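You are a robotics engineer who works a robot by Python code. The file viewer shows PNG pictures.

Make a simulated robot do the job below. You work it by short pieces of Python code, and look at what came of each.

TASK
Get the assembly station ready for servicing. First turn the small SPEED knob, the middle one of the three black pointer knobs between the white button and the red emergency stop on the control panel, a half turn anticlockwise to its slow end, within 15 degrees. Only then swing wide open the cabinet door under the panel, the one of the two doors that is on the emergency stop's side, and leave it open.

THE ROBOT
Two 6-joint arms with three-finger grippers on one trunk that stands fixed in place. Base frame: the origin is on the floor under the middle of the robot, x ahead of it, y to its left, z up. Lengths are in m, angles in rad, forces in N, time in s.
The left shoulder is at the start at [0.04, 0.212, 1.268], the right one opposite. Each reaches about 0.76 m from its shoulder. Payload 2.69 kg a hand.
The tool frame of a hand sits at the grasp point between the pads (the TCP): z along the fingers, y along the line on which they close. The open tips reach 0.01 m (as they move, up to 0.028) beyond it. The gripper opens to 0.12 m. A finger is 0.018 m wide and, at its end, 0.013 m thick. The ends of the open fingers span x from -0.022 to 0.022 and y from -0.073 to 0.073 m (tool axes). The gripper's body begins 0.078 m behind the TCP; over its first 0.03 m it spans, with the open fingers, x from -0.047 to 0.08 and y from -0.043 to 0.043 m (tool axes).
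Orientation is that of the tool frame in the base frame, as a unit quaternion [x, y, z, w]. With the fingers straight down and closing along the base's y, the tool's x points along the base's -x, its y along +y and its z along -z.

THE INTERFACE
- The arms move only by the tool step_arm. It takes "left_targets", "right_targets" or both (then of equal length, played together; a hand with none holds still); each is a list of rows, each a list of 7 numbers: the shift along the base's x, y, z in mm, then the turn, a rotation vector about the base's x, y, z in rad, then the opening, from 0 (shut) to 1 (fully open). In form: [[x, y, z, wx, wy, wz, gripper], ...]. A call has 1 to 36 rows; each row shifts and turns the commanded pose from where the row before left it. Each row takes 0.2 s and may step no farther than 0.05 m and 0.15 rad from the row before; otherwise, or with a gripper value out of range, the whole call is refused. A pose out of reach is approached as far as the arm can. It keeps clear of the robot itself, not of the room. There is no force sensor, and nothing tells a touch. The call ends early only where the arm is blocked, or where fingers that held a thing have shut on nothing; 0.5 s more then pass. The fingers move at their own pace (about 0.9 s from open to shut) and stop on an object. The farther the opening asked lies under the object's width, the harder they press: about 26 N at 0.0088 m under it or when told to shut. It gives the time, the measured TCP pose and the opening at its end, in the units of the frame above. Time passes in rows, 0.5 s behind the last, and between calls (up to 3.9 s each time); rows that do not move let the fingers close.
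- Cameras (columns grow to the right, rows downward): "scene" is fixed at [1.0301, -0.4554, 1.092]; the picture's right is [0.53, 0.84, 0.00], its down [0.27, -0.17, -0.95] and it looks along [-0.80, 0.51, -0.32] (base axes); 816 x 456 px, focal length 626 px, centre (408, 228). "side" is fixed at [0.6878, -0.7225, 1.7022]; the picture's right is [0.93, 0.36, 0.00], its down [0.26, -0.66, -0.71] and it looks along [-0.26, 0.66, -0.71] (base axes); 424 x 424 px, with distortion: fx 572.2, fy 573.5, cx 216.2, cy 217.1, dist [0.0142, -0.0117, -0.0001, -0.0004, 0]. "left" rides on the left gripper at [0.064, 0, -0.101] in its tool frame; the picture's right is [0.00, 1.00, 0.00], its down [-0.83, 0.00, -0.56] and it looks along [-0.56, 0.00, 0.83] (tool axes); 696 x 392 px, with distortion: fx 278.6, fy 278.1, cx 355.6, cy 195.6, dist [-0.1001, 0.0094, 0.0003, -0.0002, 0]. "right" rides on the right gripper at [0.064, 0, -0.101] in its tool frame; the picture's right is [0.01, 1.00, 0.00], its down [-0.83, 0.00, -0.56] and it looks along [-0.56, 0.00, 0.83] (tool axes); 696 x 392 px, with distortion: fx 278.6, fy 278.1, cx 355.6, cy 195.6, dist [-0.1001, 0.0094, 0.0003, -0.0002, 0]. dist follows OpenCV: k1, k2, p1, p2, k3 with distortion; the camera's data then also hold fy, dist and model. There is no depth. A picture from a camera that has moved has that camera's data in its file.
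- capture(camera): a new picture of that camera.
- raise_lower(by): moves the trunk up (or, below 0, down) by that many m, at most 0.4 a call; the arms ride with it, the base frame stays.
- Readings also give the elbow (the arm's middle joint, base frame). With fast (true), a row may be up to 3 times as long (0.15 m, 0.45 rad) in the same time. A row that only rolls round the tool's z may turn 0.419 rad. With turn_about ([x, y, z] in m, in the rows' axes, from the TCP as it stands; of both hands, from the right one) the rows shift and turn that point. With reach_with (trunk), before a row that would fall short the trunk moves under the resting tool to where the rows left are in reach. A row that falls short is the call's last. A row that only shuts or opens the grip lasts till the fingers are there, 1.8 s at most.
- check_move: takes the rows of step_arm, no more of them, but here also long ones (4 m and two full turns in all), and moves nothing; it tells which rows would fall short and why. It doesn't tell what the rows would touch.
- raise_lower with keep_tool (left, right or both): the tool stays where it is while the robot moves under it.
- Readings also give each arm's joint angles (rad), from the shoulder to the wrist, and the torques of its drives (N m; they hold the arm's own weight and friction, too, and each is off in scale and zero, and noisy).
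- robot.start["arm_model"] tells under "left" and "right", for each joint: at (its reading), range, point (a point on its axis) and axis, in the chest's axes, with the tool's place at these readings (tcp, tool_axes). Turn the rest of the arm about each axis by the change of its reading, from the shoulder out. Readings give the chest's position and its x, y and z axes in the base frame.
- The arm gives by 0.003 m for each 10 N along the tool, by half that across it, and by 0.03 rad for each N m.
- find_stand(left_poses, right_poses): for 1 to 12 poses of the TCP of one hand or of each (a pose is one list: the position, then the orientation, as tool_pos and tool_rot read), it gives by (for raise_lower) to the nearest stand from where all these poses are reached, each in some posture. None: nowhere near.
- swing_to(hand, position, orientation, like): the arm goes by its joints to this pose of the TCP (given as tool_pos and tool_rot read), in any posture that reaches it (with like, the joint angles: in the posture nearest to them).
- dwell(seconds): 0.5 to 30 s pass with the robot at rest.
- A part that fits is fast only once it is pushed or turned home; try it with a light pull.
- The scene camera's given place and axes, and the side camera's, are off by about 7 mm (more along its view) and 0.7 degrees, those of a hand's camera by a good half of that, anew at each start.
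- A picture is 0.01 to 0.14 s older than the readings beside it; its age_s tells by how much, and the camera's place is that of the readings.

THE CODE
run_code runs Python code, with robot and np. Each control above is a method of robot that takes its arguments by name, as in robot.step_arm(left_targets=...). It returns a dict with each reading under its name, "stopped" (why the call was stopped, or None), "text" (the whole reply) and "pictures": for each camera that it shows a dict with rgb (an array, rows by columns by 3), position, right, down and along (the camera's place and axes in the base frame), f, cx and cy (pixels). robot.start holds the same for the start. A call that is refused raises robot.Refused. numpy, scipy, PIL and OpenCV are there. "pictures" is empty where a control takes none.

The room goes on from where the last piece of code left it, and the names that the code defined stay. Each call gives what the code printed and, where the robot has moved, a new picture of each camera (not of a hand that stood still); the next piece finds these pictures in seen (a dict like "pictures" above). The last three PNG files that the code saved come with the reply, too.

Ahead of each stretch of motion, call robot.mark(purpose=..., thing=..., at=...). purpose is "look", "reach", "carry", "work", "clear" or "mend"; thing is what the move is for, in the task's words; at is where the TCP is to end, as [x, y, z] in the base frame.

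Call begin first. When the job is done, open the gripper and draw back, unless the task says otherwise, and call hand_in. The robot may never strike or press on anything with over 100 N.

Request:
begin()

```text
The code runs in /workdir/runs/start0.
clock: 0.0
left_tool_pos: [0.3245, 0.3558, 0.8849]
left_tool_rot: [0.0, 1.0, 0.0, 0.0]
left_finger_gap: 0.12
left_joint angles: [0.122, 0.634, 0.0, 1.902, 0.688, -1.955, 0.209]
left_joint torques: [7.7, 6.66, -0.55, 4.03, -0.06, -0.04, -0.05]
left_elbow: [0.0944, 0.3861, 1.0389]
right_tool_pos: [0.4285, -0.3537, 0.911]
right_tool_rot: [0.0, 1.0, -0.001, 0.0]
right_finger_gap: 0.12
right_joint angles: [0.545, 0.419, 0.0, 1.454, 0.394, -2.009, -0.052]
right_joint torques: [11.32, 4.53, -0.2, 5.84, 0.03, -0.12, -0.38]
right_elbow: [0.2018, -0.3315, 1.0511]
trunk travel left (down, up): [-0.395, 0.103]
chest position: [0.0001, -0.0005, 1.268]
chest axes: [[1.0, 0.0, -0.0002], [0.0, 1.0, 0.0], [0.0002, 0.0, 1.0]]
at 0 s; pictures: scene, right, left, side
```

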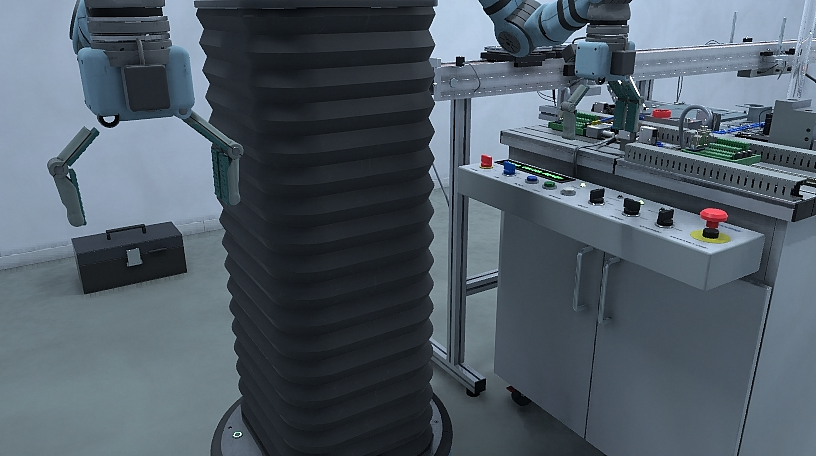

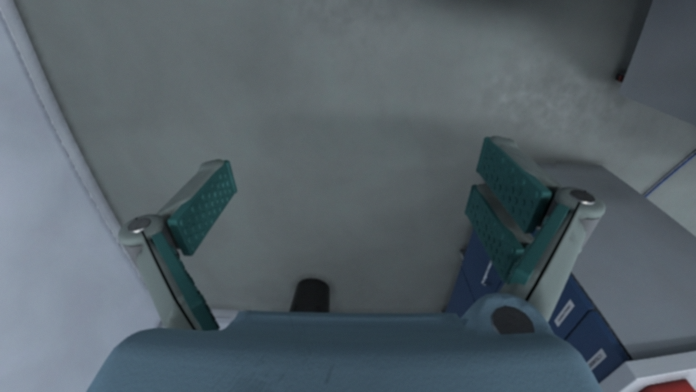

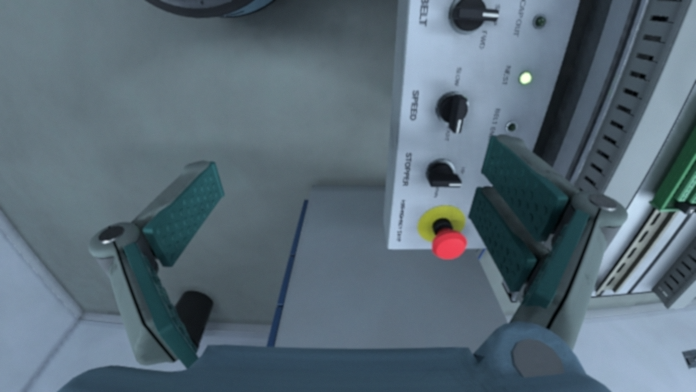

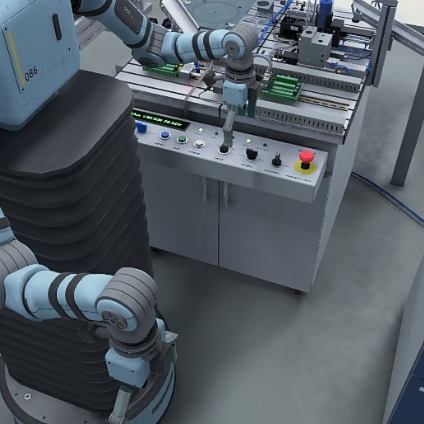

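```python
import numpy as np, cv2, json
from PIL import Image
S=robot.start
print(S.keys())
print(S['text'])
print(json.dumps(S['arm_model'],indent=0,default=str).replace('\n',''))
for k,p in S['pictures'].items():
    print(k,{a:(b if a!='rgb' else b.shape) for a,b in p.items()})
def crop(p,x0,y0,x1,y1,s,name):
    im=p['rgb'] if isinstance(p,dict) else p
    c=cv2.resize(np.ascontiguousarray(im[y0:y1,x0:x1]),None,fx=s,fy=s,interpolation=cv2.INTER_CUBIC)
    Image.fromarray(c.astype(np.uint8)).save(name)
P=S['pictures']
crop(P['scene'],450,130,816,456,3,'a.png')
crop(P['left'],370,0,570,270,4,'b.png')
crop(P['side'],120,100,350,310,4,'c.png')
```

```text
dict_keys(['stopped', 'text', 'clock', 'left_tool_pos', 'left_tool_rot', 'left_finger_gap', 'left_joint angles', 'left_joint torques', 'left_elbow', 'right_tool_pos', 'right_tool_rot', 'right_finger_gap', 'right_joint angles', 'right_joint torques', 'right_elbow', 'trunk travel left (down, up)', 'chest position', 'chest axes', 'pictures', 'arm_model'])
clock: 0.0
left_tool_pos: [0.3245, 0.3558, 0.8849]
left_tool_rot: [0.0, 1.0, 0.0, 0.0]
left_finger_gap: 0.12
left_joint angles: [0.122, 0.634, 0.0, 1.902, 0.688, -1.955, 0.209]
left_joint torques: [7.7, 6.66, -0.55, 4.03, -0.06, -0.04, -0.05]
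left_elbow: [0.0944, 0.3861, 1.0389]
right_tool_pos: [0.4285, -0.3537, 0.911]
right_tool_rot: [0.0, 1.0, -0.001, 0.0]
right_finger_gap: 0.12
right_joint angles: [0.545, 0.419, 0.0, 1.454, 0.394, -2.009, -0.052]
right_joint torques: [11.32, 4.53, -0.2, 5.84, 0.03, -0.12, -0.38]
right_elbow: [0.2018, -0.3315, 1.0511]
trunk travel left (down, up): [-0.395, 0.103]
chest position: [0.0001, -0.0005, 1.268]
chest axes: [[1.0, 0.0, -0.0002], [0.0, 1.0, 0.0], [0.0002, 0.0, 1.0]]
{"left": {"at": [0.122,0.63373,0.0,1.90189,0.68679,-1.95529,0.20909],"range": [[-1.15192,2.96706],[-0.40143,2.56563],[0.0,0.0],[0.03491,2.51327],[-2.86234,2.86234],[-2.00713,2.00713],[-3.00197,3.00197]],"point": [[0.0398,0.1473,0.0001],[0.0398,0.212,0.0001],[0.0484,0.2641,-0.0702],[0.0961,0.3856,-0.231],[0.1769,0.3864,-0.2221],[0.3242,0.3551,-0.1612],[0.3242,0.3551,-0.2162]],"axis": [[0.0,-1.0,0.0],[0.9925,0.0,0.1218],[0.0,0.0,0.0],[0.0722,-0.8058,-0.5878],[-0.9067,0.1925,-0.3752],[-0.2077,-0.9782,-0.0001],[-0.0002,0.0,1.0]],"slides": [false,false,false,false,false,false,false],"tcp": [0.3242,0.3551,-0.3816],"tool_axes": [[-1.0,0.0,-0.0002],[0.0,1.0,0.0],[0.0002,0.0,-1.0]]},"right": {"at": [0.54419,0.4194,0.0,1.45473,0.39427,-2.00852,-0.05271],"range": [[-1.15192,2.96706],[-0.40143,2.56563],[0.0,0.0],[0.03491,2.51327],[-2.86234,2.86234],[-2.00713,2.00713],[-3.00197,3.00197]],"point": [[0.0398,-0.1474,0.0001],[0.0398,-0.2121,0.0001],[0.0814,-0.2479,-0.0686],[0.2022,-0.3315,-0.2146],[0.2816,-0.3463,-0.2054],[0.4285,-0.354,-0.1365],[0.4285,-0.354,-0.1915]],"axis": [[0.0,-1.0,0.0],[-0.8555,0.0,-0.5179],[0.0,0.0,0.0],[-0.2109,-0.9133,0.3483],[0.9045,-0.0472,0.4239],[-0.0523,-0.9986,0.0005],[0.0,-0.0005,-1.0]],"slides": [false,false,false,false,false,false,false],"tcp": [0.4285,-0.3541,-0.3569],"tool_axes": [[-1.0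,-0.0004,0.0],[-0.0004,1.0,-0.0005],[0.0,-0.0005,-1.0]]}}
scene {'position': array([ 1.0301, -0.4554,  1.092 ]), 'right': array([0.5348, 0.845 , 0.    ]), 'down': array([ 0.2741, -0.1735, -0.9459]), 'along': array([-0.7993,  0.5058, -0.3244]), 'f': 626.4, 'cx': 408.0, 'cy': 228.0, 'age_s': 0.088, 'rgb': (456, 816, 3)}
right {'position': array([ 0.3638, -0.3555,  1.0117]), 'right': array([-5.7e-03,  1.0e+00, -3.0e-04]), 'down': array([0.831 , 0.0049, 0.5562]), 'along': array([ 0.5562,  0.0029, -0.831 ]), 'f': 278.6, 'cx': 355.6, 'cy': 195.6, 'fy': 278.1, 'dist': array([-0.1001,  0.0094,  0.0003, -0.0002,  0.    ]), 'model': 'radial', 'age_s': 0.087, 'rgb': (392, 696, 3)}
left {'position': array([0.2598, 0.3547, 0.987 ]), 'right': array([ 4.4e-03,  1.0e+00, -5.0e-04]), 'down': array([ 0.8311, -0.0034,  0.5561]), 'along': array([ 0.5561, -0.0028, -0.8311]), 'f': 278.6, 'cx': 355.6, 'cy': 195.6, 'fy': 278.1, 'dist': array([-0.1001,  0.0094,  0.0003, -0.0002,  0.    ]), 'model': 'radial', 'age_s': 0.074, 'rgb': (392, 696, 3)}
side {'position': array([ 0.6878, -0.7225,  1.7022]), 'right': array([0.9321, 0.3622, 0.    ]), 'down': array([ 0.2561, -0.6592, -0.707 ]), 'along': array([-0.2561,  0.659 , -0.7072]), 'f': 572.2, 'cx': 216.2, 'cy': 217.1, 'fy': 573.5, 'dist': array([ 0.0142, -0.0117, -0.0001, -0.0004,  0.    ]), 'model': 'radial', 'age_s': 0.088, 'rgb': (424, 424, 3)}
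at 0 s; pictures: a.png, b.png, c.png
```

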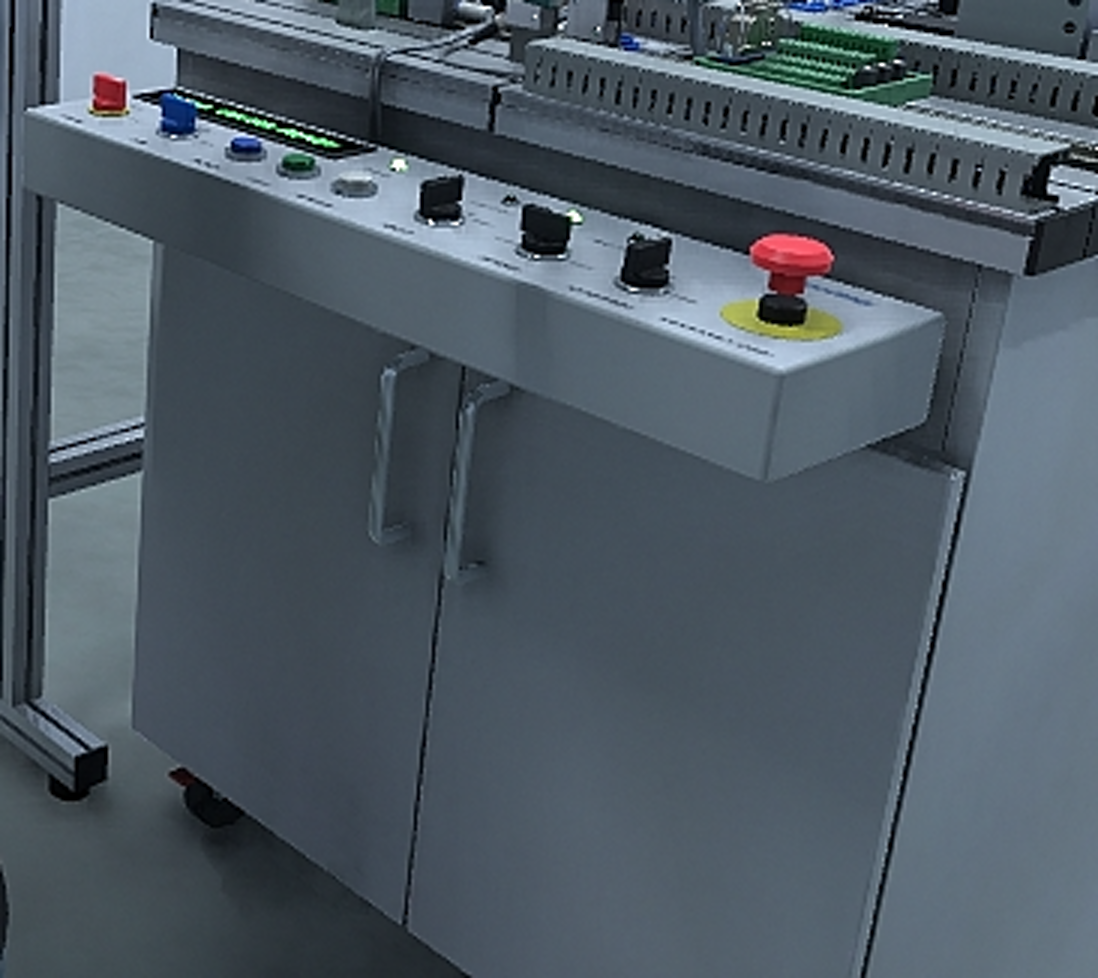

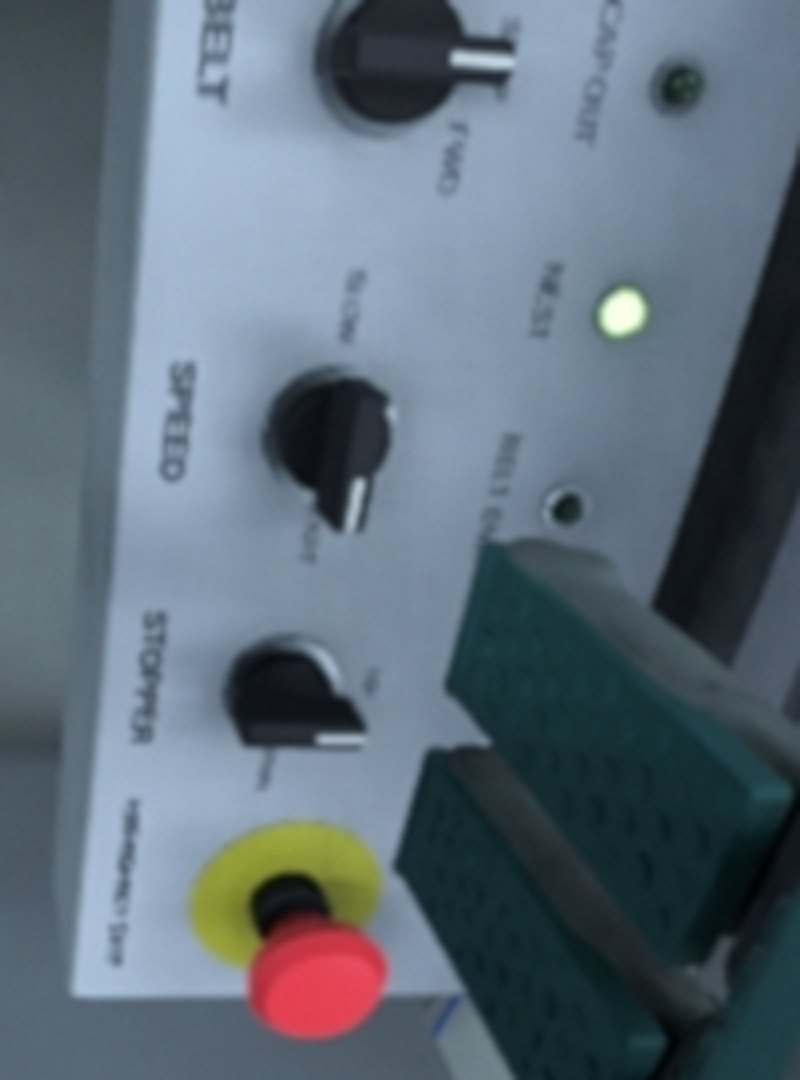

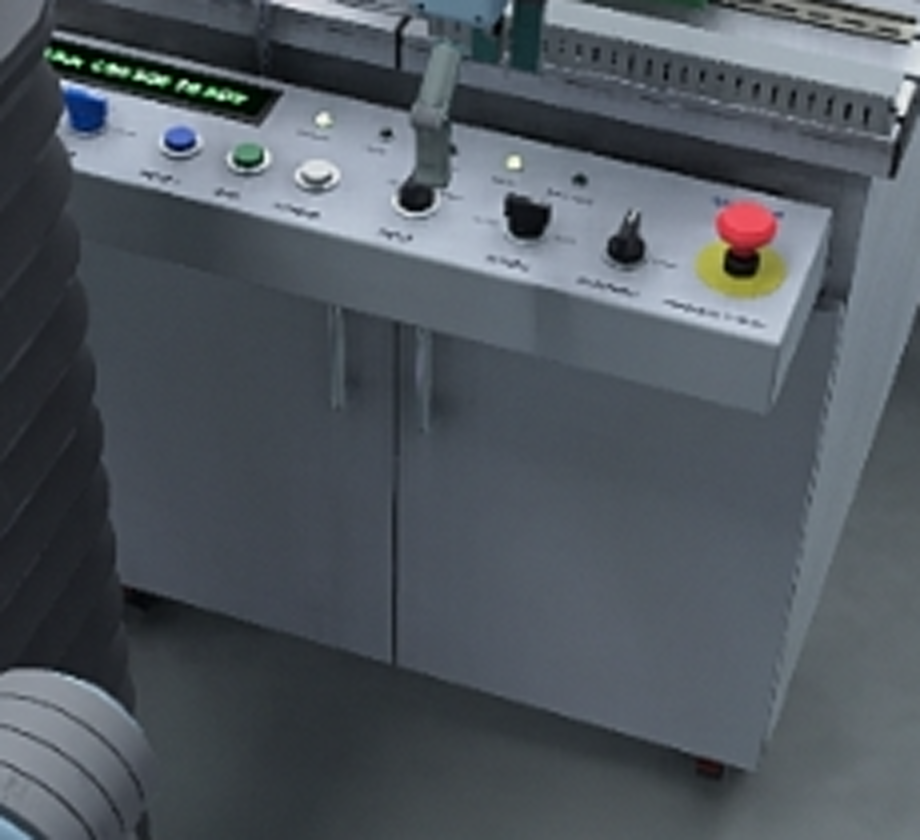

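```python
from scipy.spatial.transform import Rotation as R
from scipy.optimize import least_squares
def K(p): return np.array([[p['f'],0,p['cx']],[0,p.get('fy',p['f']),p['cy']],[0,0,1.]])
def D(p): return np.array(p.get('dist',np.zeros(5)),float)
def Rm(p): return np.array([p['right'],p['down'],p['along']],float)
def ray(p,uv):
    n=cv2.undistortPoints(np.array([[uv]],float),K(p),D(p)).ravel()
    d=Rm(p).T@np.array([n[0],n[1],1]); return np.array(p['position'],float),d/np.linalg.norm(d)
def proj(p,X):
    X=np.atleast_2d(X).astype(float); c=(X-p['position'])@Rm(p).T
    uv,_=cv2.projectPoints(c,np.zeros(3),np.zeros(3),K(p),D(p)); return uv.reshape(-1,2)
def tri(obs):
    A=np.zeros((3,3));b=np.zeros(3)
    for p,uv in obs:
        o,d=ray(p,uv);M=np.eye(3)-np.outer(d,d);A+=M;b+=M@o
    X=np.linalg.solve(A,b)
    return X,[np.round(proj(p,X)[0]-uv,1) for p,uv in obs]
def onplane(p,uv,ax,val):
    o,d=ray(p,uv); return o+d*(val-o[ax])/d[ax]
np.set_printoptions(precision=4,suppress=True,linewidth=160)
sc=lambda x,y:(450+(x+.5)/3-.5,130+(y+.5)/3-.5)
lf=lambda x,y:(370+(x+.5)/4-.5,(y+.5)/4-.5)
sd=lambda x,y:(120+(x+.5)/4-.5,100+(y+.5)/4-.5)
pts={
'estop top':dict(scene=sc(792,249),left=lf(320,990),side=sd(747,220)),
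'yellow':dict(scene=sc(782,320),left=lf(287,896),side=sd(741,269)),
'speed base':dict(scene=sc(544,247),left=lf(325,430),side=sd(526,226)),
'stopper base':dict(scene=sc(644,281),left=lf(282,684),side=sd(626,252)),
'belt base':dict(scene=sc(440,215),left=lf(385,62),side=sd(416,201)),
'nest led':dict(scene=sc(574,216),left=lf(622,312),side=sd(514,162)),
'corner front top':dict(scene=sc(780,374),left=lf(74,995),side=sd(780,346)),
'corner back top':dict(scene=sc(943,314),side=sd(830,209)),
'corner front bot':dict(scene=sc(766,482),side=sd(768,413)),
'white btn':dict(scene=sc(354,182),side=sd(317,172)),
'green btn':dict(scene=sc(298,161),side=sd(248,155)),
'blue btn':dict(scene=sc(246,145),side=sd(180,137)),
'led1':dict(scene=sc(399,164),side=sd(323,120)),
'handleR bot':dict(scene=sc(452,578),side=sd(424,430)),
'handleL bot':dict(scene=sc(376,540),side=sd(338,408)),
'split bot':dict(scene=sc(405,925),side=sd(394,663)),
'door top hinge':dict(scene=sc(958,473),side=sd(838,305)),
}
for n,o in pts.items():
    X,e=tri([(P[c],uv) for c,uv in o.items()]); print(n,X,e)
crop(P['scene'],560,170,760,330,6,'a.png')
crop(P['scene'],540,0,700,150,6,'b.png')
crop(P['left'],420,70,490,150,12,'c.png')
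```

```text
estop top [0.4816 0.4574 0.7746] [array([-7.2, 10. ]), array([0.8, 8.6]), array([ 0.4, -5. ])]
yellow [0.4817 0.4581 0.7342] [array([-7.4,  9.9]), array([0.6, 7.8]), array([ 0.3, -5.3])]
speed base [0.3376 0.4398 0.7432] [array([-6.9,  7.5]), array([-0.2,  9.6]), array([ 0.4, -5.6])]
stopper base [0.4061 0.4424 0.7389] [array([-7. ,  8.9]), array([0.4, 9. ]), array([ 0. , -5.5])]
belt base [0.2622 0.4362 0.7468] [array([-5.9,  6.1]), array([-3.4,  8.3]), array([ 1.1, -5.9])]
nest led [0.3094 0.5002 0.7461] [array([-7.4,  7. ]), array([-0.8, 10.3]), array([ 0.7, -5.5])]
corner front top [0.5241 0.3956 0.7309] [array([-6.6, 10. ]), array([-0. ,  6.5]), array([ 0.1, -5.2])]
corner back top [0.5372 0.5063 0.7564] [array([-8.4,  3.4]), array([ 4. , -2.8])]
corner front bot [0.5376 0.3687 0.6935] [array([-8.4,  3.6]), array([ 3.9, -3.2])]
white btn [0.2065 0.4148 0.7631] [array([-6.4,  3.5]), array([ 3.6, -3.6])]
green btn [0.1573 0.4127 0.7659] [array([-6.5,  3.6]), array([ 3.7, -3.8])]
blue btn [0.1055 0.4151 0.7653] [array([-6.2,  3.5]), array([ 3.6, -3.7])]
led1 [0.1881 0.4735 0.7618] [array([-7. ,  3.8]), array([ 4. , -3.8])]
handleR bot [0.2633 0.4792 0.4868] [array([-6.8,  3.5]), array([ 3.4, -3.6])]
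handleL bot [0.1913 0.4817 0.4841] [array([-6.8,  3.5]), array([ 3.5, -3.8])]
split bot [0.2289 0.5092 0.1676] [array([-7.1,  3.8]), array([ 3.3, -4. ])]
door top hinge [0.5528 0.5202 0.6675] [array([-9. ,  3.4]), array([ 4.2, -3. ])]
at 0 s; pictures: a.png, b.png, c.png
```

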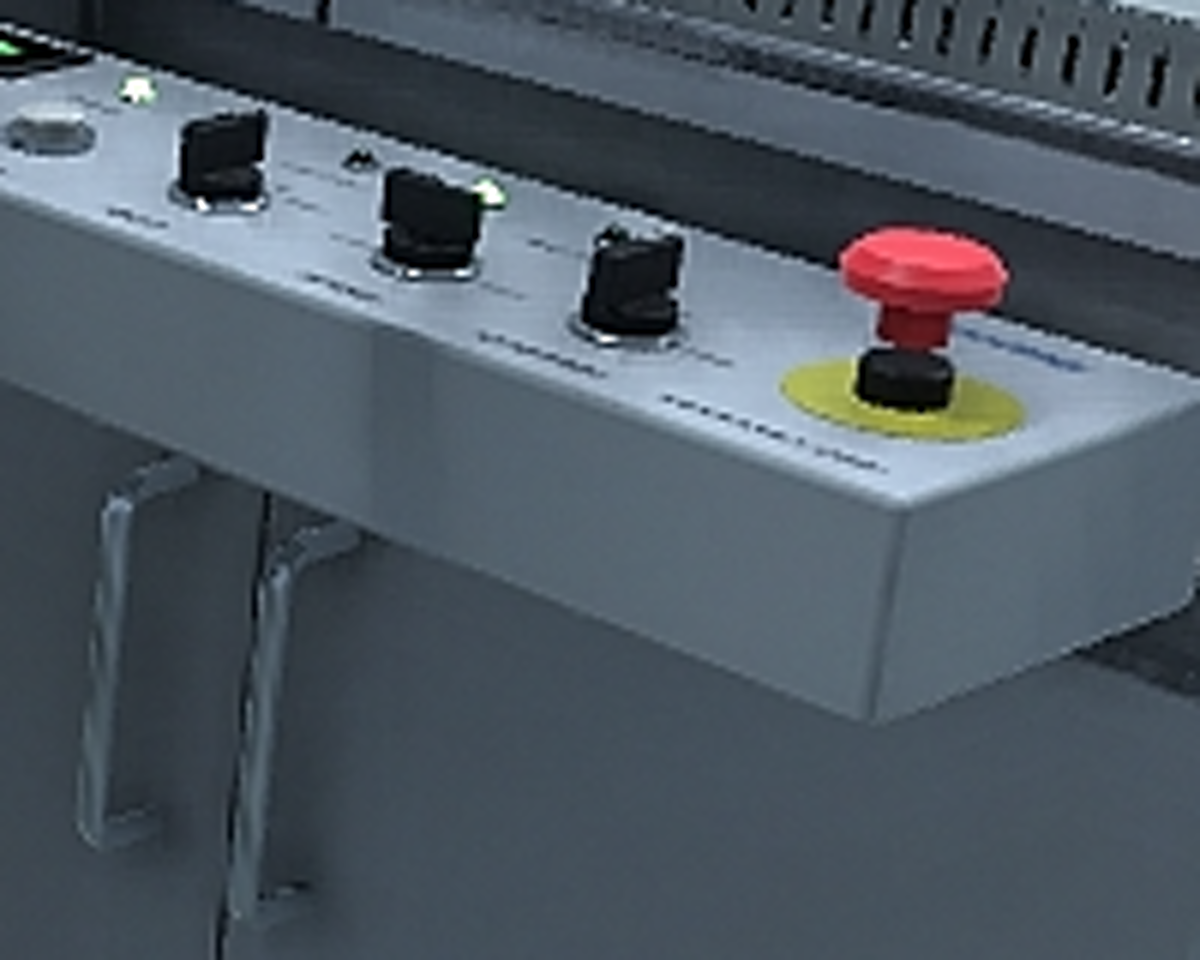

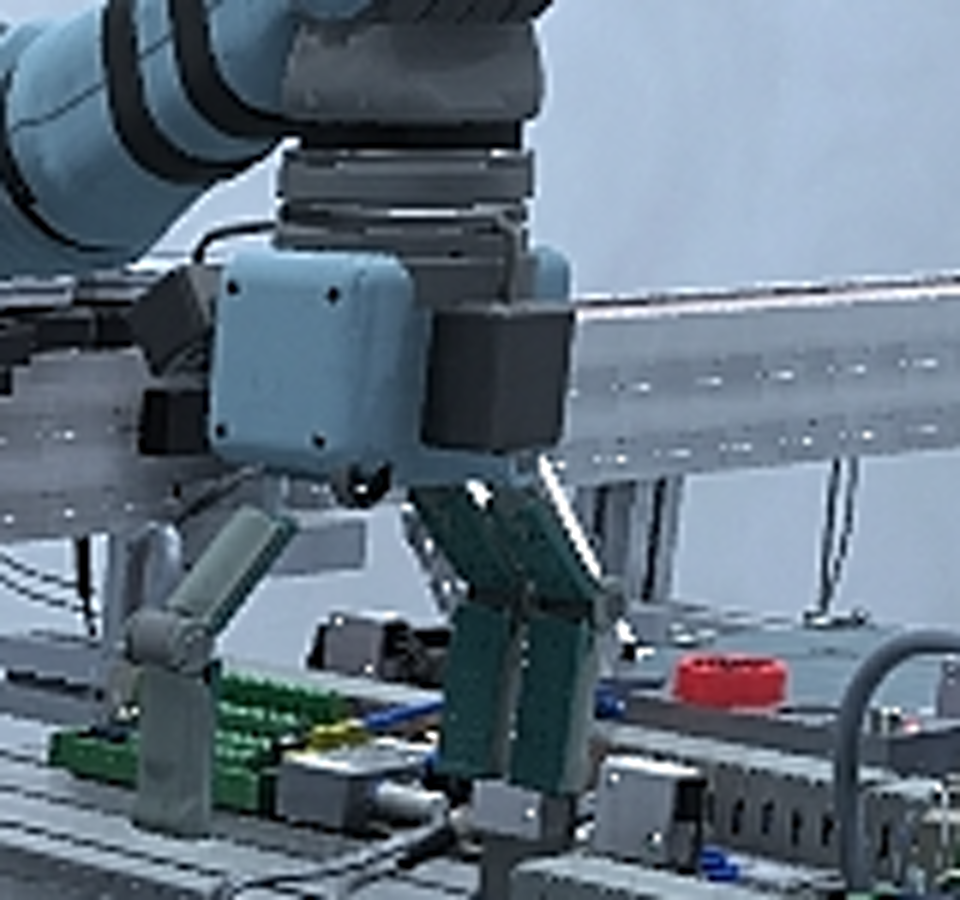

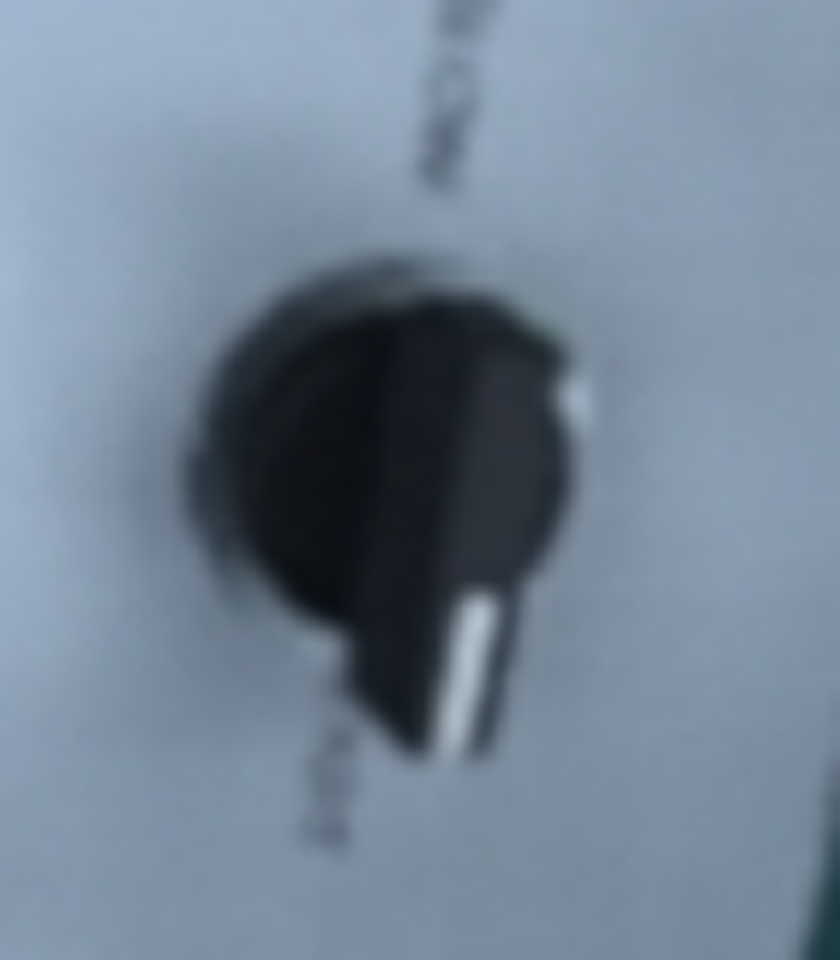

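```python
def avg(cam,n=6):
    ps=[robot.capture(camera=cam)['pictures'][cam] for _ in range(n)]
    p=dict(ps[-1]); p['rgb']=np.mean([q['rgb'].astype(float) for q in ps],0).round().astype(np.uint8); return p
A0={c:avg(c,3) for c in ['scene','side','left','right']}
print([np.abs(A0[c]['rgb'].astype(float)-P[c]['rgb']).mean() for c in A0])
def tool(pos,q): return np.array(pos),R.from_quat(q).as_matrix()
tips=np.array([[sx*0.009,y,0.01] for sx in(-1,1) for y in(-0.06,-0.073)]+[[sx*x,y,0.01] for sx in(-1,1) for x in (0.022,0.004) for y in(0.06,0.073)])
def cropm(p,x0,y0,x1,y1,s,name,X=None,gain=1.0):
    c=cv2.resize(np.ascontiguousarray(p['rgb'][y0:y1,x0:x1]),None,fx=s,fy=s,interpolation=cv2.INTER_CUBIC)
    c=(255*(c/255.)**(1/gain)).astype(np.uint8)
    if X is not None:
        for u,v in proj(p,X):
            cv2.circle(c,(int((u-x0+.5)*s-.5),int((v-y0+.5)*s-.5)),3,(255,0,0),-1)
    if name: Image.fromarray(c).save(name)
    return c
pl,Rl=tool(S['left_tool_pos'],S['left_tool_rot']);pr,Rr=tool(S['right_tool_pos'],S['right_tool_rot'])
TL=pl+tips@Rl.T;TR=pr+tips@Rr.T
cropm(A0['scene'],550,90,650,150,10,'a.png',TL,1.3)
cropm(A0['scene'],40,140,260,240,6,'b.png',TR,1.3)
cropm(A0['side'],205,80,275,160,12,'c.png',TL,1.3);
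```

```text
[np.float64(0.6631612988762756), np.float64(0.6604663581345674), np.float64(0.6681572054109), np.float64(5.808656364844788)]
at 0 s; pictures: a.png, b.png, c.png
```

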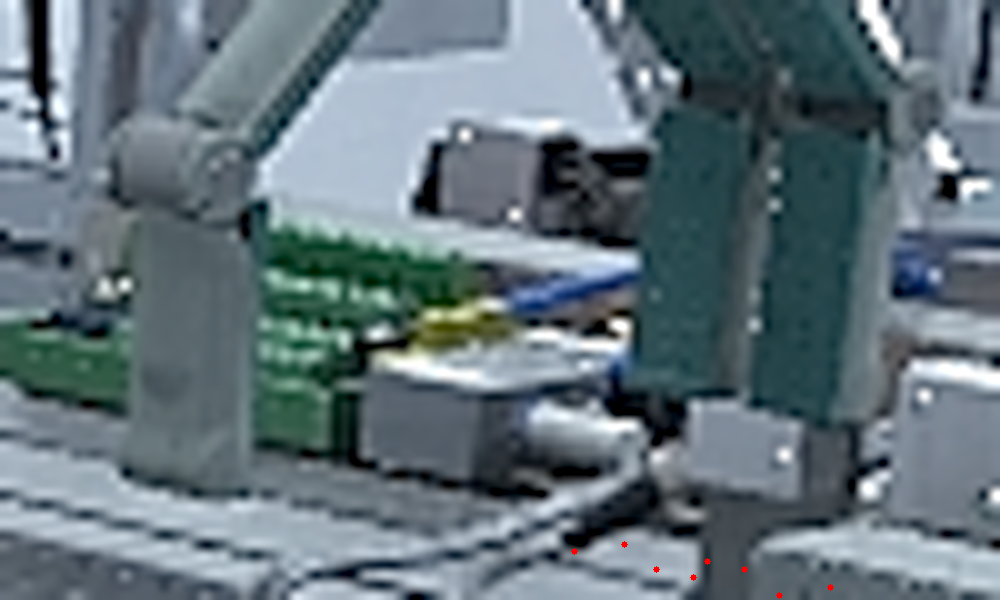

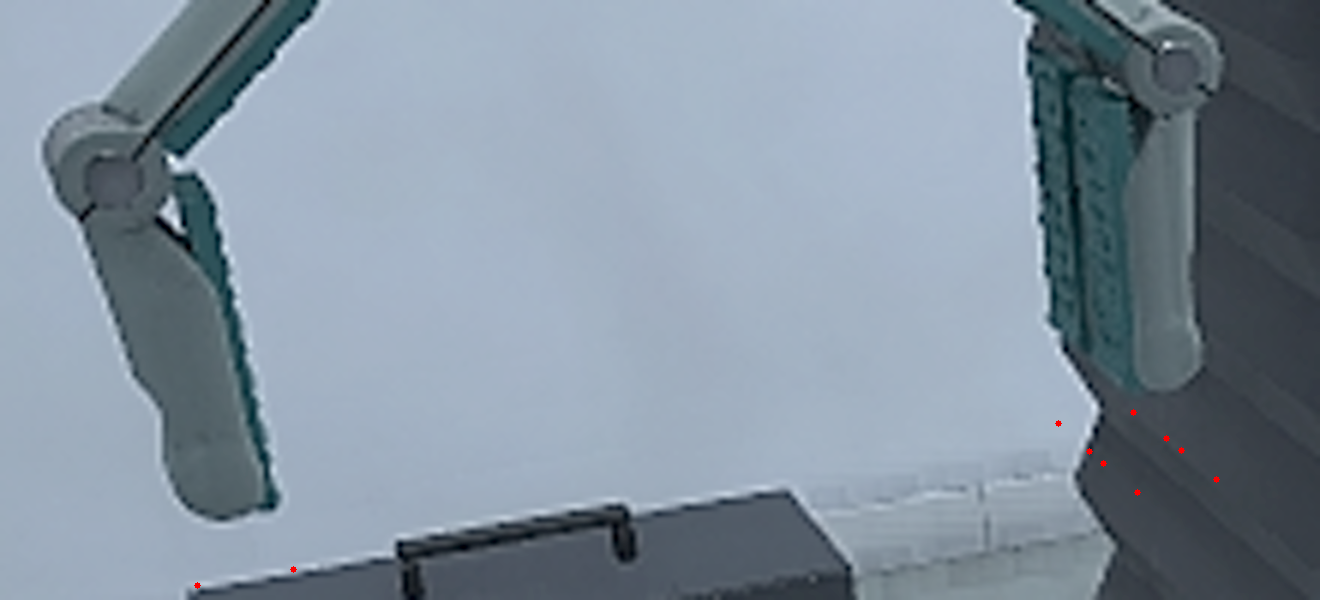

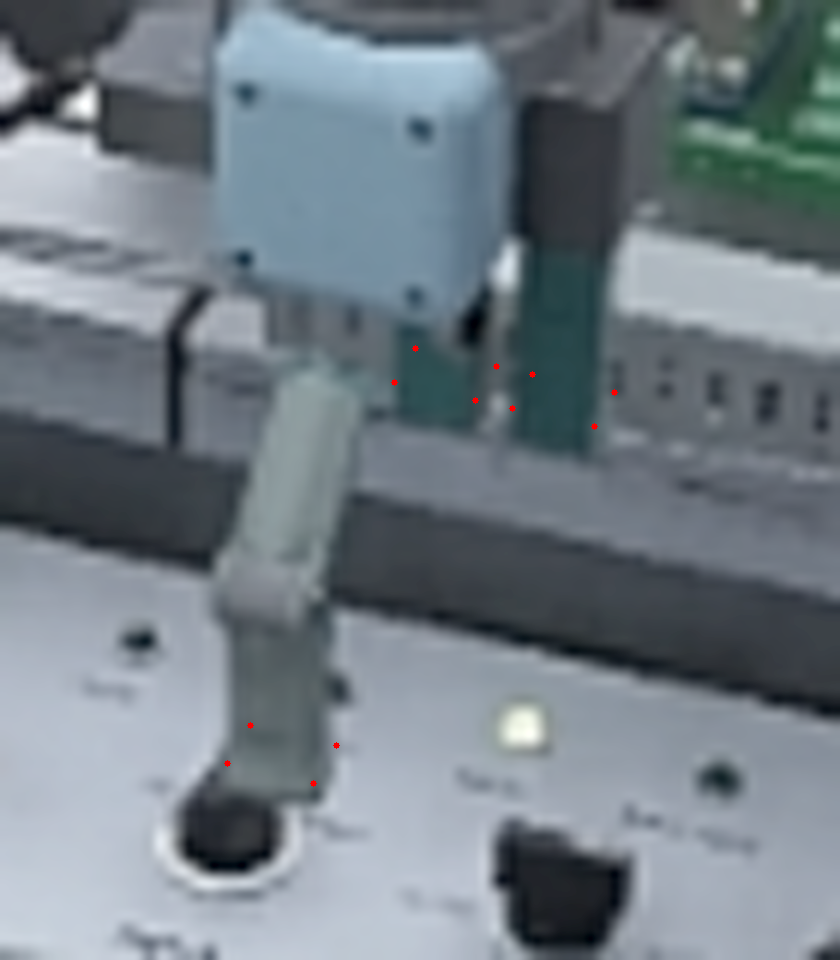

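```python
cropm(A0['left'],450,120,570,230,8,'a.png',TL,1.5)
cropm(A0['left'],150,140,250,230,8,'b.png',TL,1.5)
cropm(A0['scene'],560,230,640,340,9,'c.png',None,1.6);
def un(x0,y0,s): return lambda x,y:(x0+(x+.5)/s-.5,y0+(y+.5)/s-.5)
```

```text
at 0 s; pictures: a.png, b.png, c.png
```

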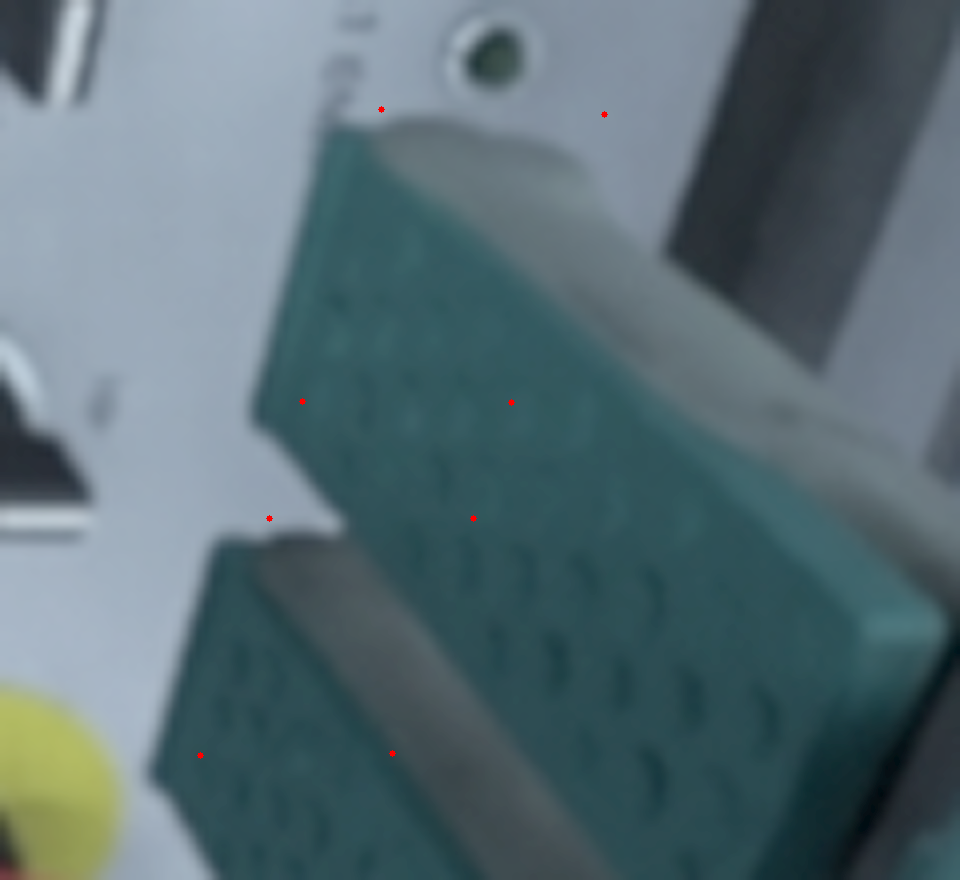

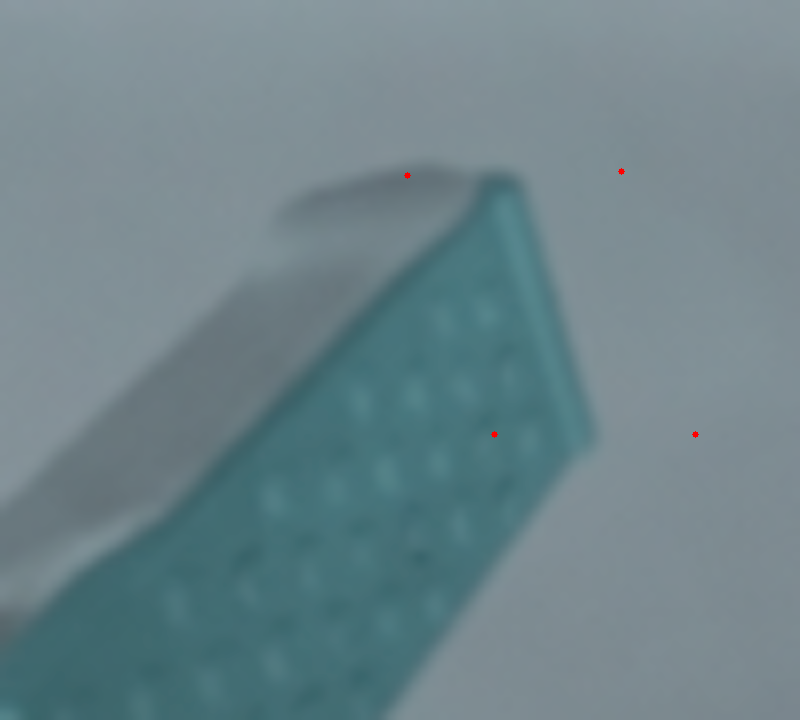

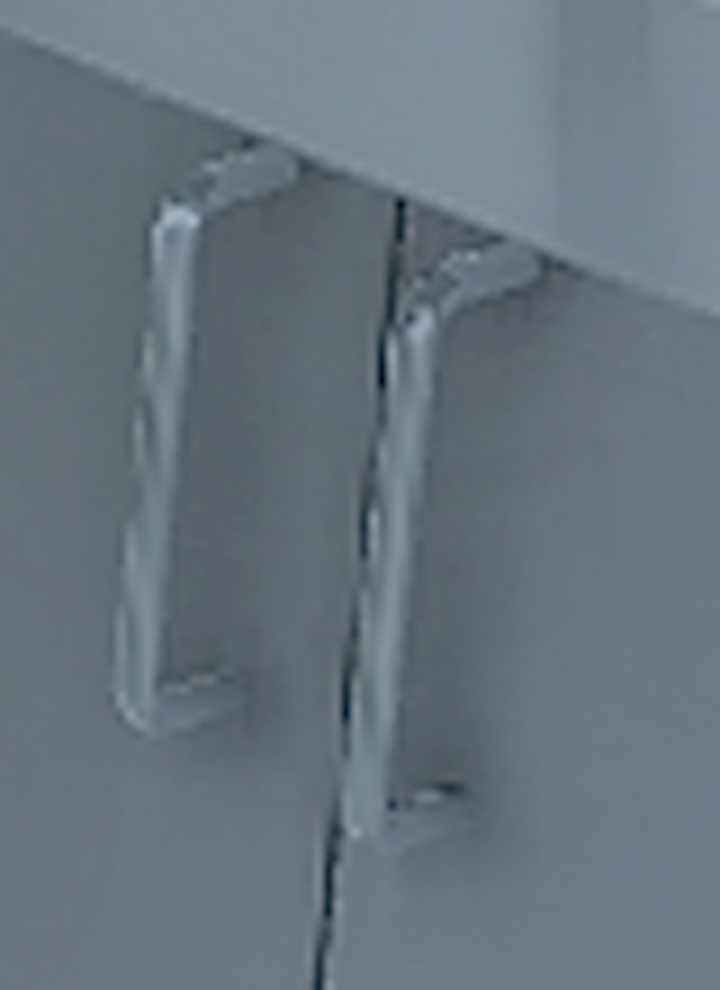

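```python
def corr(p,c):
    q=dict(p); M=Rm(p); U,_,Vt=np.linalg.svd(M); M=U@Vt
    q['position']=np.array(p['position'])+M.T@c[:3]
    M2=R.from_rotvec(c[3:]).as_matrix()@M
    q['right'],q['down'],q['along']=M2; return q
V={'scene':('scene',P['scene']),'side':('side',P['side']),'left':('left',P['left'])}
u1=un(550,90,10);u2=un(40,140,6);u3=un(205,80,12);u4=un(450,120,8);u5=un(150,140,8)
# (view, handpose, tool x, side sign, uv, sigma)
FT=[('scene',(pl,Rl),.022,1,u1(632,382),1),('scene',(pl,Rl),-.022,1,u1(835,425),1),
    ('scene',(pr,Rr),-.022,1,u2(1130,392),1.5),('scene',(pr,Rr),.022,1,u2(1050,325),1.5),('scene',(pr,Rr),-.009,-1,u2(278,508),1.5),
    ('side',(pl,Rl),.022,1,u3(397,420),.8),('side',(pl,Rl),-.022,1,u3(590,458),.8),
    ('left',(pl,Rl),.022,1,u4(328,127),1),('left',(pl,Rl),.004,1,u4(250,420),1),('left',(pl,Rl),-.004,1,u4(216,538),1),('left',(pl,Rl),-.022,1,u4(149,776),1),
    ('left',(pl,Rl),.009,-1,u5(520,173),1),('left',(pl,Rl),-.009,-1,u5(598,440),1)]
pts['led end']=dict(left=u4(494,55),side=u3(719,780))
pts['nest led']['side']=u3(521,728)
pts['led cap']=dict(left=lf(678,87),scene=sc(510,201))
flat=['yellow','corner front top','corner back top']
flat2=['speed base','stopper base','belt base']; flat3=['nest led','led1','led end','led cap']; flat4=['white btn','green btn','blue btn']
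VERT=[('scene',sc(464,368),sc(405,925)),('scene',sc(964,475),sc(864,975)),('side',sd(399,325),sd(394,663)),('scene',sc(156,245),sc(133,726))]
def BA(verbose=True):
    names=list(pts); cams=['scene','side','left']
    X0=[tri([(V[v][1],uv[:2]) for v,uv in pts[n].items()])[0] for n in names]
    def unpack(x):
        C={c:x[6*i:6*i+6] for i,c in enumerate(cams)}
        return C,x[18:20],dict(zip(names,x[20:].reshape(-1,3)))
    def res(x):
        C,g,X=unpack(x); W={v:corr(p,C[c]) for v,(c,p) in V.items()}; r=[]
        for c in cams:
            k=.55 if c=='left' else 1
            r+=list(C[c][:3]/(k*np.array([.006,.006,.01])))+list(C[c][3:]/(k*.012))
        r+=[g[0]/.0015,g[1]/.0015]
        for v,(pp,RR),tx,s,uv,sg in FT:
            r+=list((proj(W[v],pp+RR@np.array([tx,s*(.06+g[0]),.01+g[1]]))[0]-uv)/sg)
        for n in names:
            for v,uv in pts[n].items(): r+=list((proj(W[v],X[n])[0]-uv[:2])/(uv[2] if len(uv)>2 else .7))
        for F in (flat,flat2,flat3,flat4):
            z=np.array([X[n][2] for n in F]); r+=list((z-z.mean())/.001)
        z=np.array([X[n][2] for n in flat+flat2+flat3+flat4]); r+=list((z-z.mean())/.004)
        for v,a,b in VERT:
            n=np.cross(ray(W[v],a)[1],ray(W[v],b)[1]); r.append(n[2]/np.linalg.norm(n)/.004)
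        return np.array(r)
    s=least_squares(res,np.r_[np.zeros(20),np.ravel(X0)],x_scale=.01)
    C,g,X=unpack(s.x); W={v:corr(p,C[c]) for v,(c,p) in V.items()}
    sd_=np.sqrt(np.diag(np.linalg.inv(s.jac.T@s.jac)))[20:].reshape(-1,3)
    if verbose:
        print('cost',s.cost,len(s.fun)-len(s.x),g)
        for c in C: print(c,C[c])
        for i,n in enumerate(names): print(n,X[n],sd_[i],[np.round(proj(W[v],X[n])[0]-uv[:2],1).tolist() for v,uv in pts[n].items()])
    return C,X,W
C,X,W=BA()
```

```text
cost 15.621061631608931 89 [ 0.0008 -0.0005]
scene [ 0.0046  0.0052  0.0094  0.0184  0.0085 -0.0056]
side [-0.0016 -0.0017  0.0018 -0.004  -0.0017  0.0043]
left [ 0.0039 -0.0009  0.0008  0.0026 -0.0049  0.0055]
estop top [0.4799 0.4653 0.7619] [0.0012 0.0013 0.0019] [[0.1, -0.2], [-0.0, -0.1], [-0.1, 0.2]]
yellow [0.48   0.4664 0.7206] [0.0012 0.0014 0.002 ] [[-0.1, 0.3], [0.1, 0.1], [-0.2, -0.1]]
speed base [0.3341 0.4499 0.7243] [0.001  0.0012 0.0021] [[-0.7, 0.3], [0.4, 0.3], [-0.1, 0.5]]
stopper base [0.4037 0.4509 0.7237] [0.0011 0.0013 0.002 ] [[-0.4, 0.1], [0.2, 0.5], [-0.4, -0.0]]
belt base [0.2557 0.4496 0.7242] [0.0011 0.0012 0.0022] [[0.1, 0.0], [-0.0, -0.2], [0.4, 0.2]]
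nest led [0.3036 0.5157 0.724 ] [0.0011 0.0018 0.0022] [[-0.3, 0.3], [0.1, -0.0], [0.4, 0.2]]
corner front top [0.5228 0.4022 0.7198] [0.0014 0.0014 0.0019] [[0.5, -0.5], [-0.4, -0.1], [-0.4, -0.3]]
corner back top [0.5205 0.55   0.7204] [0.0018 0.0033 0.0021] [[0.1, -0.2], [-0.2, 0.2]]
corner front bot [0.5233 0.4039 0.6585] [0.0024 0.0041 0.003 ] [[-0.1, 0.0], [0.1, -0.1]]
white btn [0.1799 0.4512 0.7269] [0.0028 0.0034 0.0026] [[0.1, -0.0], [-0.1, 0.1]]
green btn [0.1268 0.452  0.7272] [0.003  0.0035 0.0026] [[0.1, 0.6], [-0.2, -0.2]]
blue btn [0.0741 0.4529 0.727 ] [0.0032 0.0036 0.0026] [[0.1, 0.2], [-0.2, -0.0]]
led1 [0.1593 0.5145 0.7238] [0.0026 0.0033 0.0024] [[-0.2, 0.2], [0.2, -0.3]]
handleR bot [0.2385 0.5192 0.4387] [0.004  0.0056 0.0048] [[0.1, -0.1], [-0.1, 0.1]]
handleL bot [0.1639 0.5217 0.4354] [0.0043 0.0057 0.005 ] [[0.0, -0.0], [-0.0, 0.0]]
split bot [0.203  0.5516 0.1036] [0.0056 0.0078 0.0083] [[0.0, -0.0], [-0.0, 0.0]]
door top hinge [0.5367 0.5668 0.6268] [0.0026 0.0053 0.0034] [[-0.1, 0.0], [0.1, -0.1]]
led end [0.3514 0.5156 0.7237] [0.0011 0.0019 0.0024] [[-0.1, -0.0], [0.1, -0.2]]
led cap [0.2559 0.5153 0.7234] [0.0012 0.0018 0.0023] [[-0.2, -0.2], [0.5, -0.6]]
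at 0 s; pictures: none, as the robot has not moved
```

```python
u6=un(560,170,6); u7=un(420,70,12)
print('blade tip top',tri([(W['scene'],u6(478,195)),(W['left'],u7(452,755))]))
print('blade tail top',tri([(W['scene'],u6(396,170)),(W['left'],u7(515,335))]))
for n,uv in dict(cyl_top_left=(383,235),cyl_bot_left=(383,255),ring_left=(372,263),ring_right=(482,268),cyl_bot_r=(477,257),blade_tl=(386,172),blade_tr=(482,194)).items(): print(n,onplane(W['scene'],u6(*uv),1,.45))
print('table corner top',tri([(W['scene'],sc(1034,232)),(W['side'],sd(893,140))]))
print('table corner bot',tri([(W['scene'],sc(1027,274)),(W['side'],sd(888,178))]))
print('duct corner top',tri([(W['scene'],sc(1036,160)),(W['side'],sd(897,85))]))
u8=un(560,230,9)
for n,uv in dict(top=(415,315),bot=(365,835)).items(): print(n,onplane(W['scene'],u8(*uv),1,.52))
print('foot',onplane(W['scene'],u8(470,812),0,.2385),onplane(W['scene'],u8(540,262),0,.2385))
AM=S['arm_model']['left']; AT=np.array(AM['at']); RNG=np.array(AM['range']); PT=np.array(AM['point']); AX=np.array(AM['axis'])
def fk(q,h=1.268):
    Rr_=np.eye(3);t=np.zeros(3);js=[]
    for i in range(7):
        js.append(Rr_@PT[i]+t)
        if i==2: continue
        Ri=R.from_rotvec(AX[i]/np.linalg.norm(AX[i])*(q[i]-AT[i])).as_matrix()
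        t=Rr_@(PT[i]-Ri@PT[i])+t; Rr_=Rr_@Ri
    o=np.array([0,0,h])
    return Rr_@np.array(AM['tcp'])+t+o, Rr_@np.array(AM['tool_axes']).T, np.array(js)+o
IDX=[0,1,3,4,5,6]
def ik(p,Rt,q0,h=1.268,lim=True):
    def f(x):
        q=np.zeros(7);q[IDX]=x;a,b,_=fk(q,h)
        return np.r_[a-p,.2*R.from_matrix(b@Rt.T).as_rotvec()]
    kw=dict(bounds=(RNG[IDX,0],RNG[IDX,1])) if lim else {}
    x0=np.array(q0)[IDX]
    if lim: x0=np.clip(x0,RNG[IDX,0]+1e-4,RNG[IDX,1]-1e-4)
    s=least_squares(f,x0,**kw); q=np.zeros(7);q[IDX]=s.x; return q,np.linalg.norm(s.fun)
Rdown=R.from_quat([0,1,0,0]).as_matrix()
for h in [1.37,1.32,1.268,1.22,1.17,1.12,1.05]:
    for z in (.76,.80):
        q,e=ik(np.array([.334,.45,z]),Rdown,AT,h); print(h,z,q,round(e,4),fk(q,h)[2][3])
```

```text
blade tip top (array([0.3498, 0.451 , 0.7476]), [array([ 0.3, -0.1]), array([-0.4, -0.4])])
blade tail top (array([0.3191, 0.4508, 0.747 ]), [array([-0.3,  0.1]), array([0.4, 0.5])])
cyl_top_left [0.3183 0.45   0.7266]
cyl_bot_left [0.3192 0.45   0.7205]
ring_left [0.3155 0.45   0.7169]
ring_right [0.3545 0.45   0.7263]
cyl_bot_r [0.3523 0.45   0.7291]
blade_tl [0.3168 0.45   0.746 ]
blade_tr [0.3514 0.45   0.7483]
table corner top (array([0.5502, 0.5695, 0.7727]), [array([ 1.4, -0.6]), array([-0.7,  0.5])])
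table corner bot (array([0.5545, 0.5583, 0.7516]), [array([ 0., -0.]), array([-0.,  0.])])
duct corner top (array([0.5437, 0.5739, 0.811 ]), [array([ 3. , -1.4]), array([-1.4,  1. ])])
top [0.2352 0.52   0.5704]
bot [0.2371 0.52   0.4376]
foot [0.2385 0.5549 0.4342] [0.2385 0.5571 0.5762]
1.37 0.76 [ 0.5362  0.4527  0.      0.2097  0.5151 -0.844  -0.5964] 0.0066 [0.1983 0.3402 1.1577]
1.37 0.8 [ 0.3145  0.5119  0.      0.7566  0.5304 -1.1698 -0.3974] 0.0 [0.1453 0.3556 1.1356]
1.32 0.76 [ 0.2824  0.5278  0.      0.844   0.5408 -1.2208 -0.3643] 0.0 [0.137  0.3596 1.0846]
1.32 0.8 [ 0.2     0.5942  0.      1.1055  0.5926 -1.383  -0.2587] 0.0 [0.1153 0.3761 1.0876]
1.268 0.76 [ 0.1839  0.6153  0.      1.1677  0.6109 -1.4238 -0.231 ] 0.0 [0.1109 0.3812 1.0378]
1.268 0.8 [ 0.149   0.6895  0.      1.3427  0.6807 -1.5431 -0.1445] 0.0 [0.1008 0.3985 1.0485]
1.22 0.76 [ 0.1449  0.705   0.      1.3728  0.6961 -1.5644 -0.1279] 0.0 [0.0995 0.402  1.0032]
1.22 0.8 [ 0.1367  0.7855  0.      1.5046  0.7802 -1.6608 -0.0471] 0.0 [0.0955 0.4193 1.0185]
1.17 0.76 [ 0.1377  0.8062  0.      1.5331  0.8028 -1.6825 -0.0275] 0.0 [0.0951 0.4236 0.9729]
1.17 0.8 [ 0.1536  0.8895  0.      1.6309  0.8976 -1.7623  0.0474] 0.0 [0.0955 0.4397 0.9919]
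1.12 0.76 [ 0.1608  0.91    0.      1.6515  0.922  -1.7809  0.065 ] 0.0 [0.096  0.4435 0.9469]
1.12 0.8 [ 0.203   0.9876  0.      1.7194  1.0188 -1.854   0.129 ] 0.0 [0.0995 0.4567 0.9676]
1.05 0.76 [ 0.2514  1.0368  0.      1.7553  1.0862 -1.9126  0.1683] 0.0 [0.1038 0.4643 0.9125]
1.05 0.8 [ 0.3431  1.0807  0.      1.7834  1.1597 -2.007   0.2068] 0.0 [0.1124 0.4707 0.9295]
at 0 s; pictures: none, as the robot has not moved
```

```python
cmd=dict(p=np.array(S['left_tool_pos']),R=Rdown.copy(),g=1.0)
def ease(n,a=.3):
    t=np.linspace(0,1,401); v=np.minimum(1,np.minimum(t,1-t)/a); s=np.cumsum(v); s=(s-s[0])/(s[-1]-s[0])
    return np.interp(np.arange(1,n+1)/n,t,s)
def rows_of(path,c=None):
    c=c or cmd; p,Rt=c['p'],c['R']; out=[]
    for p2,R2,g in path:
        out.append([*((p2-p)*1000),*R.from_matrix(R2@Rt.T).as_rotvec(),g]); p,Rt=p2,R2
    return [[float(v) for v in r] for r in out]
def show(r):
    print('stopped',r['stopped'],'t',r['clock'])
    for k in ['left_tool_pos','left_tool_rot','left_finger_gap','left_joint angles','left_joint torques','left_elbow','chest position']: print(' ',k,r[k])
LOG=[]
def go(path,**kw):
    r=robot.step_arm(left_targets=rows_of(path),**kw); LOG.append(r)
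    cmd['p'],cmd['R'],cmd['g']=np.array(path[-1][0]),path[-1][1],path[-1][2]
    show(r)
    if r['stopped']: print(r['text'])
    return r
def bez(ps,s):
    ps=[np.array(p,float) for p in ps]
    while len(ps)>1: ps=[a+(b-a)*s for a,b in zip(ps,ps[1:])]
    return ps[0]
Rz=lambda a:R.from_rotvec([0,0,a]).as_matrix()
tgt=np.array([.3343,.4505,.797])
path=[(bez([cmd['p'],[.3343,.4505,.85],tgt],s),Rdown,1-.72*min(1,s*1.2)) for s in ease(8)]
test=path+[(np.array([.3343,.4505,.762]),Rdown,.28)]+[(np.array([.3343,.4505,.762]),Rz(np.pi*s)@Rdown,0) for s in ease(16)]
print(robot.check_move(left_targets=rows_of(test))['text'])
robot.mark(purpose='reach',thing='SPEED knob',at=[.3343,.4505,.762])
r=go(path); print(r['text'])
```

```text
every row is in reach
stopped None t 1.9
  left_tool_pos [0.3346, 0.4494, 0.7976]
  left_tool_rot [0.001, 1.0, -0.001, -0.002]
  left_finger_gap 0.0336
  left_joint angles [0.155, 0.684, 0.0, 1.332, 0.675, -1.543, -0.152]
  left_joint torques [7.88, 8.85, -0.48, 4.1, -0.06, 0.08, -0.03]
  left_elbow [0.1028, 0.3986, 1.0483]
  chest position [0.0002, -0.0005, 1.268]
clock: 1.9
left_tool_pos: [0.3346, 0.4494, 0.7976]
left_tool_rot: [0.001, 1.0, -0.001, -0.002]
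left_finger_gap: 0.0336
left_joint angles: [0.155, 0.684, 0.0, 1.332, 0.675, -1.543, -0.152]
left_joint torques: [7.88, 8.85, -0.48, 4.1, -0.06, 0.08, -0.03]
left_elbow: [0.1028, 0.3986, 1.0483]
right_tool_pos: [0.4287, -0.3537, 0.9108]
right_tool_rot: [0.0, 1.0, -0.001, 0.0]
right_finger_gap: 0.12
right_joint angles: [0.545, 0.419, 0.0, 1.454, 0.394, -2.007, -0.052]
right_joint torques: [11.58, 4.44, -0.35, 5.19, 0.05, -0.19, -0.41]
right_elbow: [0.2018, -0.3315, 1.0511]
left joints allow a turn about the tool's z of: [2.793, -3.142]
trunk travel left (down, up): [-0.395, 0.103]
chest position: [0.0002, -0.0005, 1.268]
chest axes: [[1.0, 0.0, -0.0003], [0.0, 1.0, -0.0001], [0.0003, 0.0001, 1.0]]
at 2 s; pictures: scene, left, side
```

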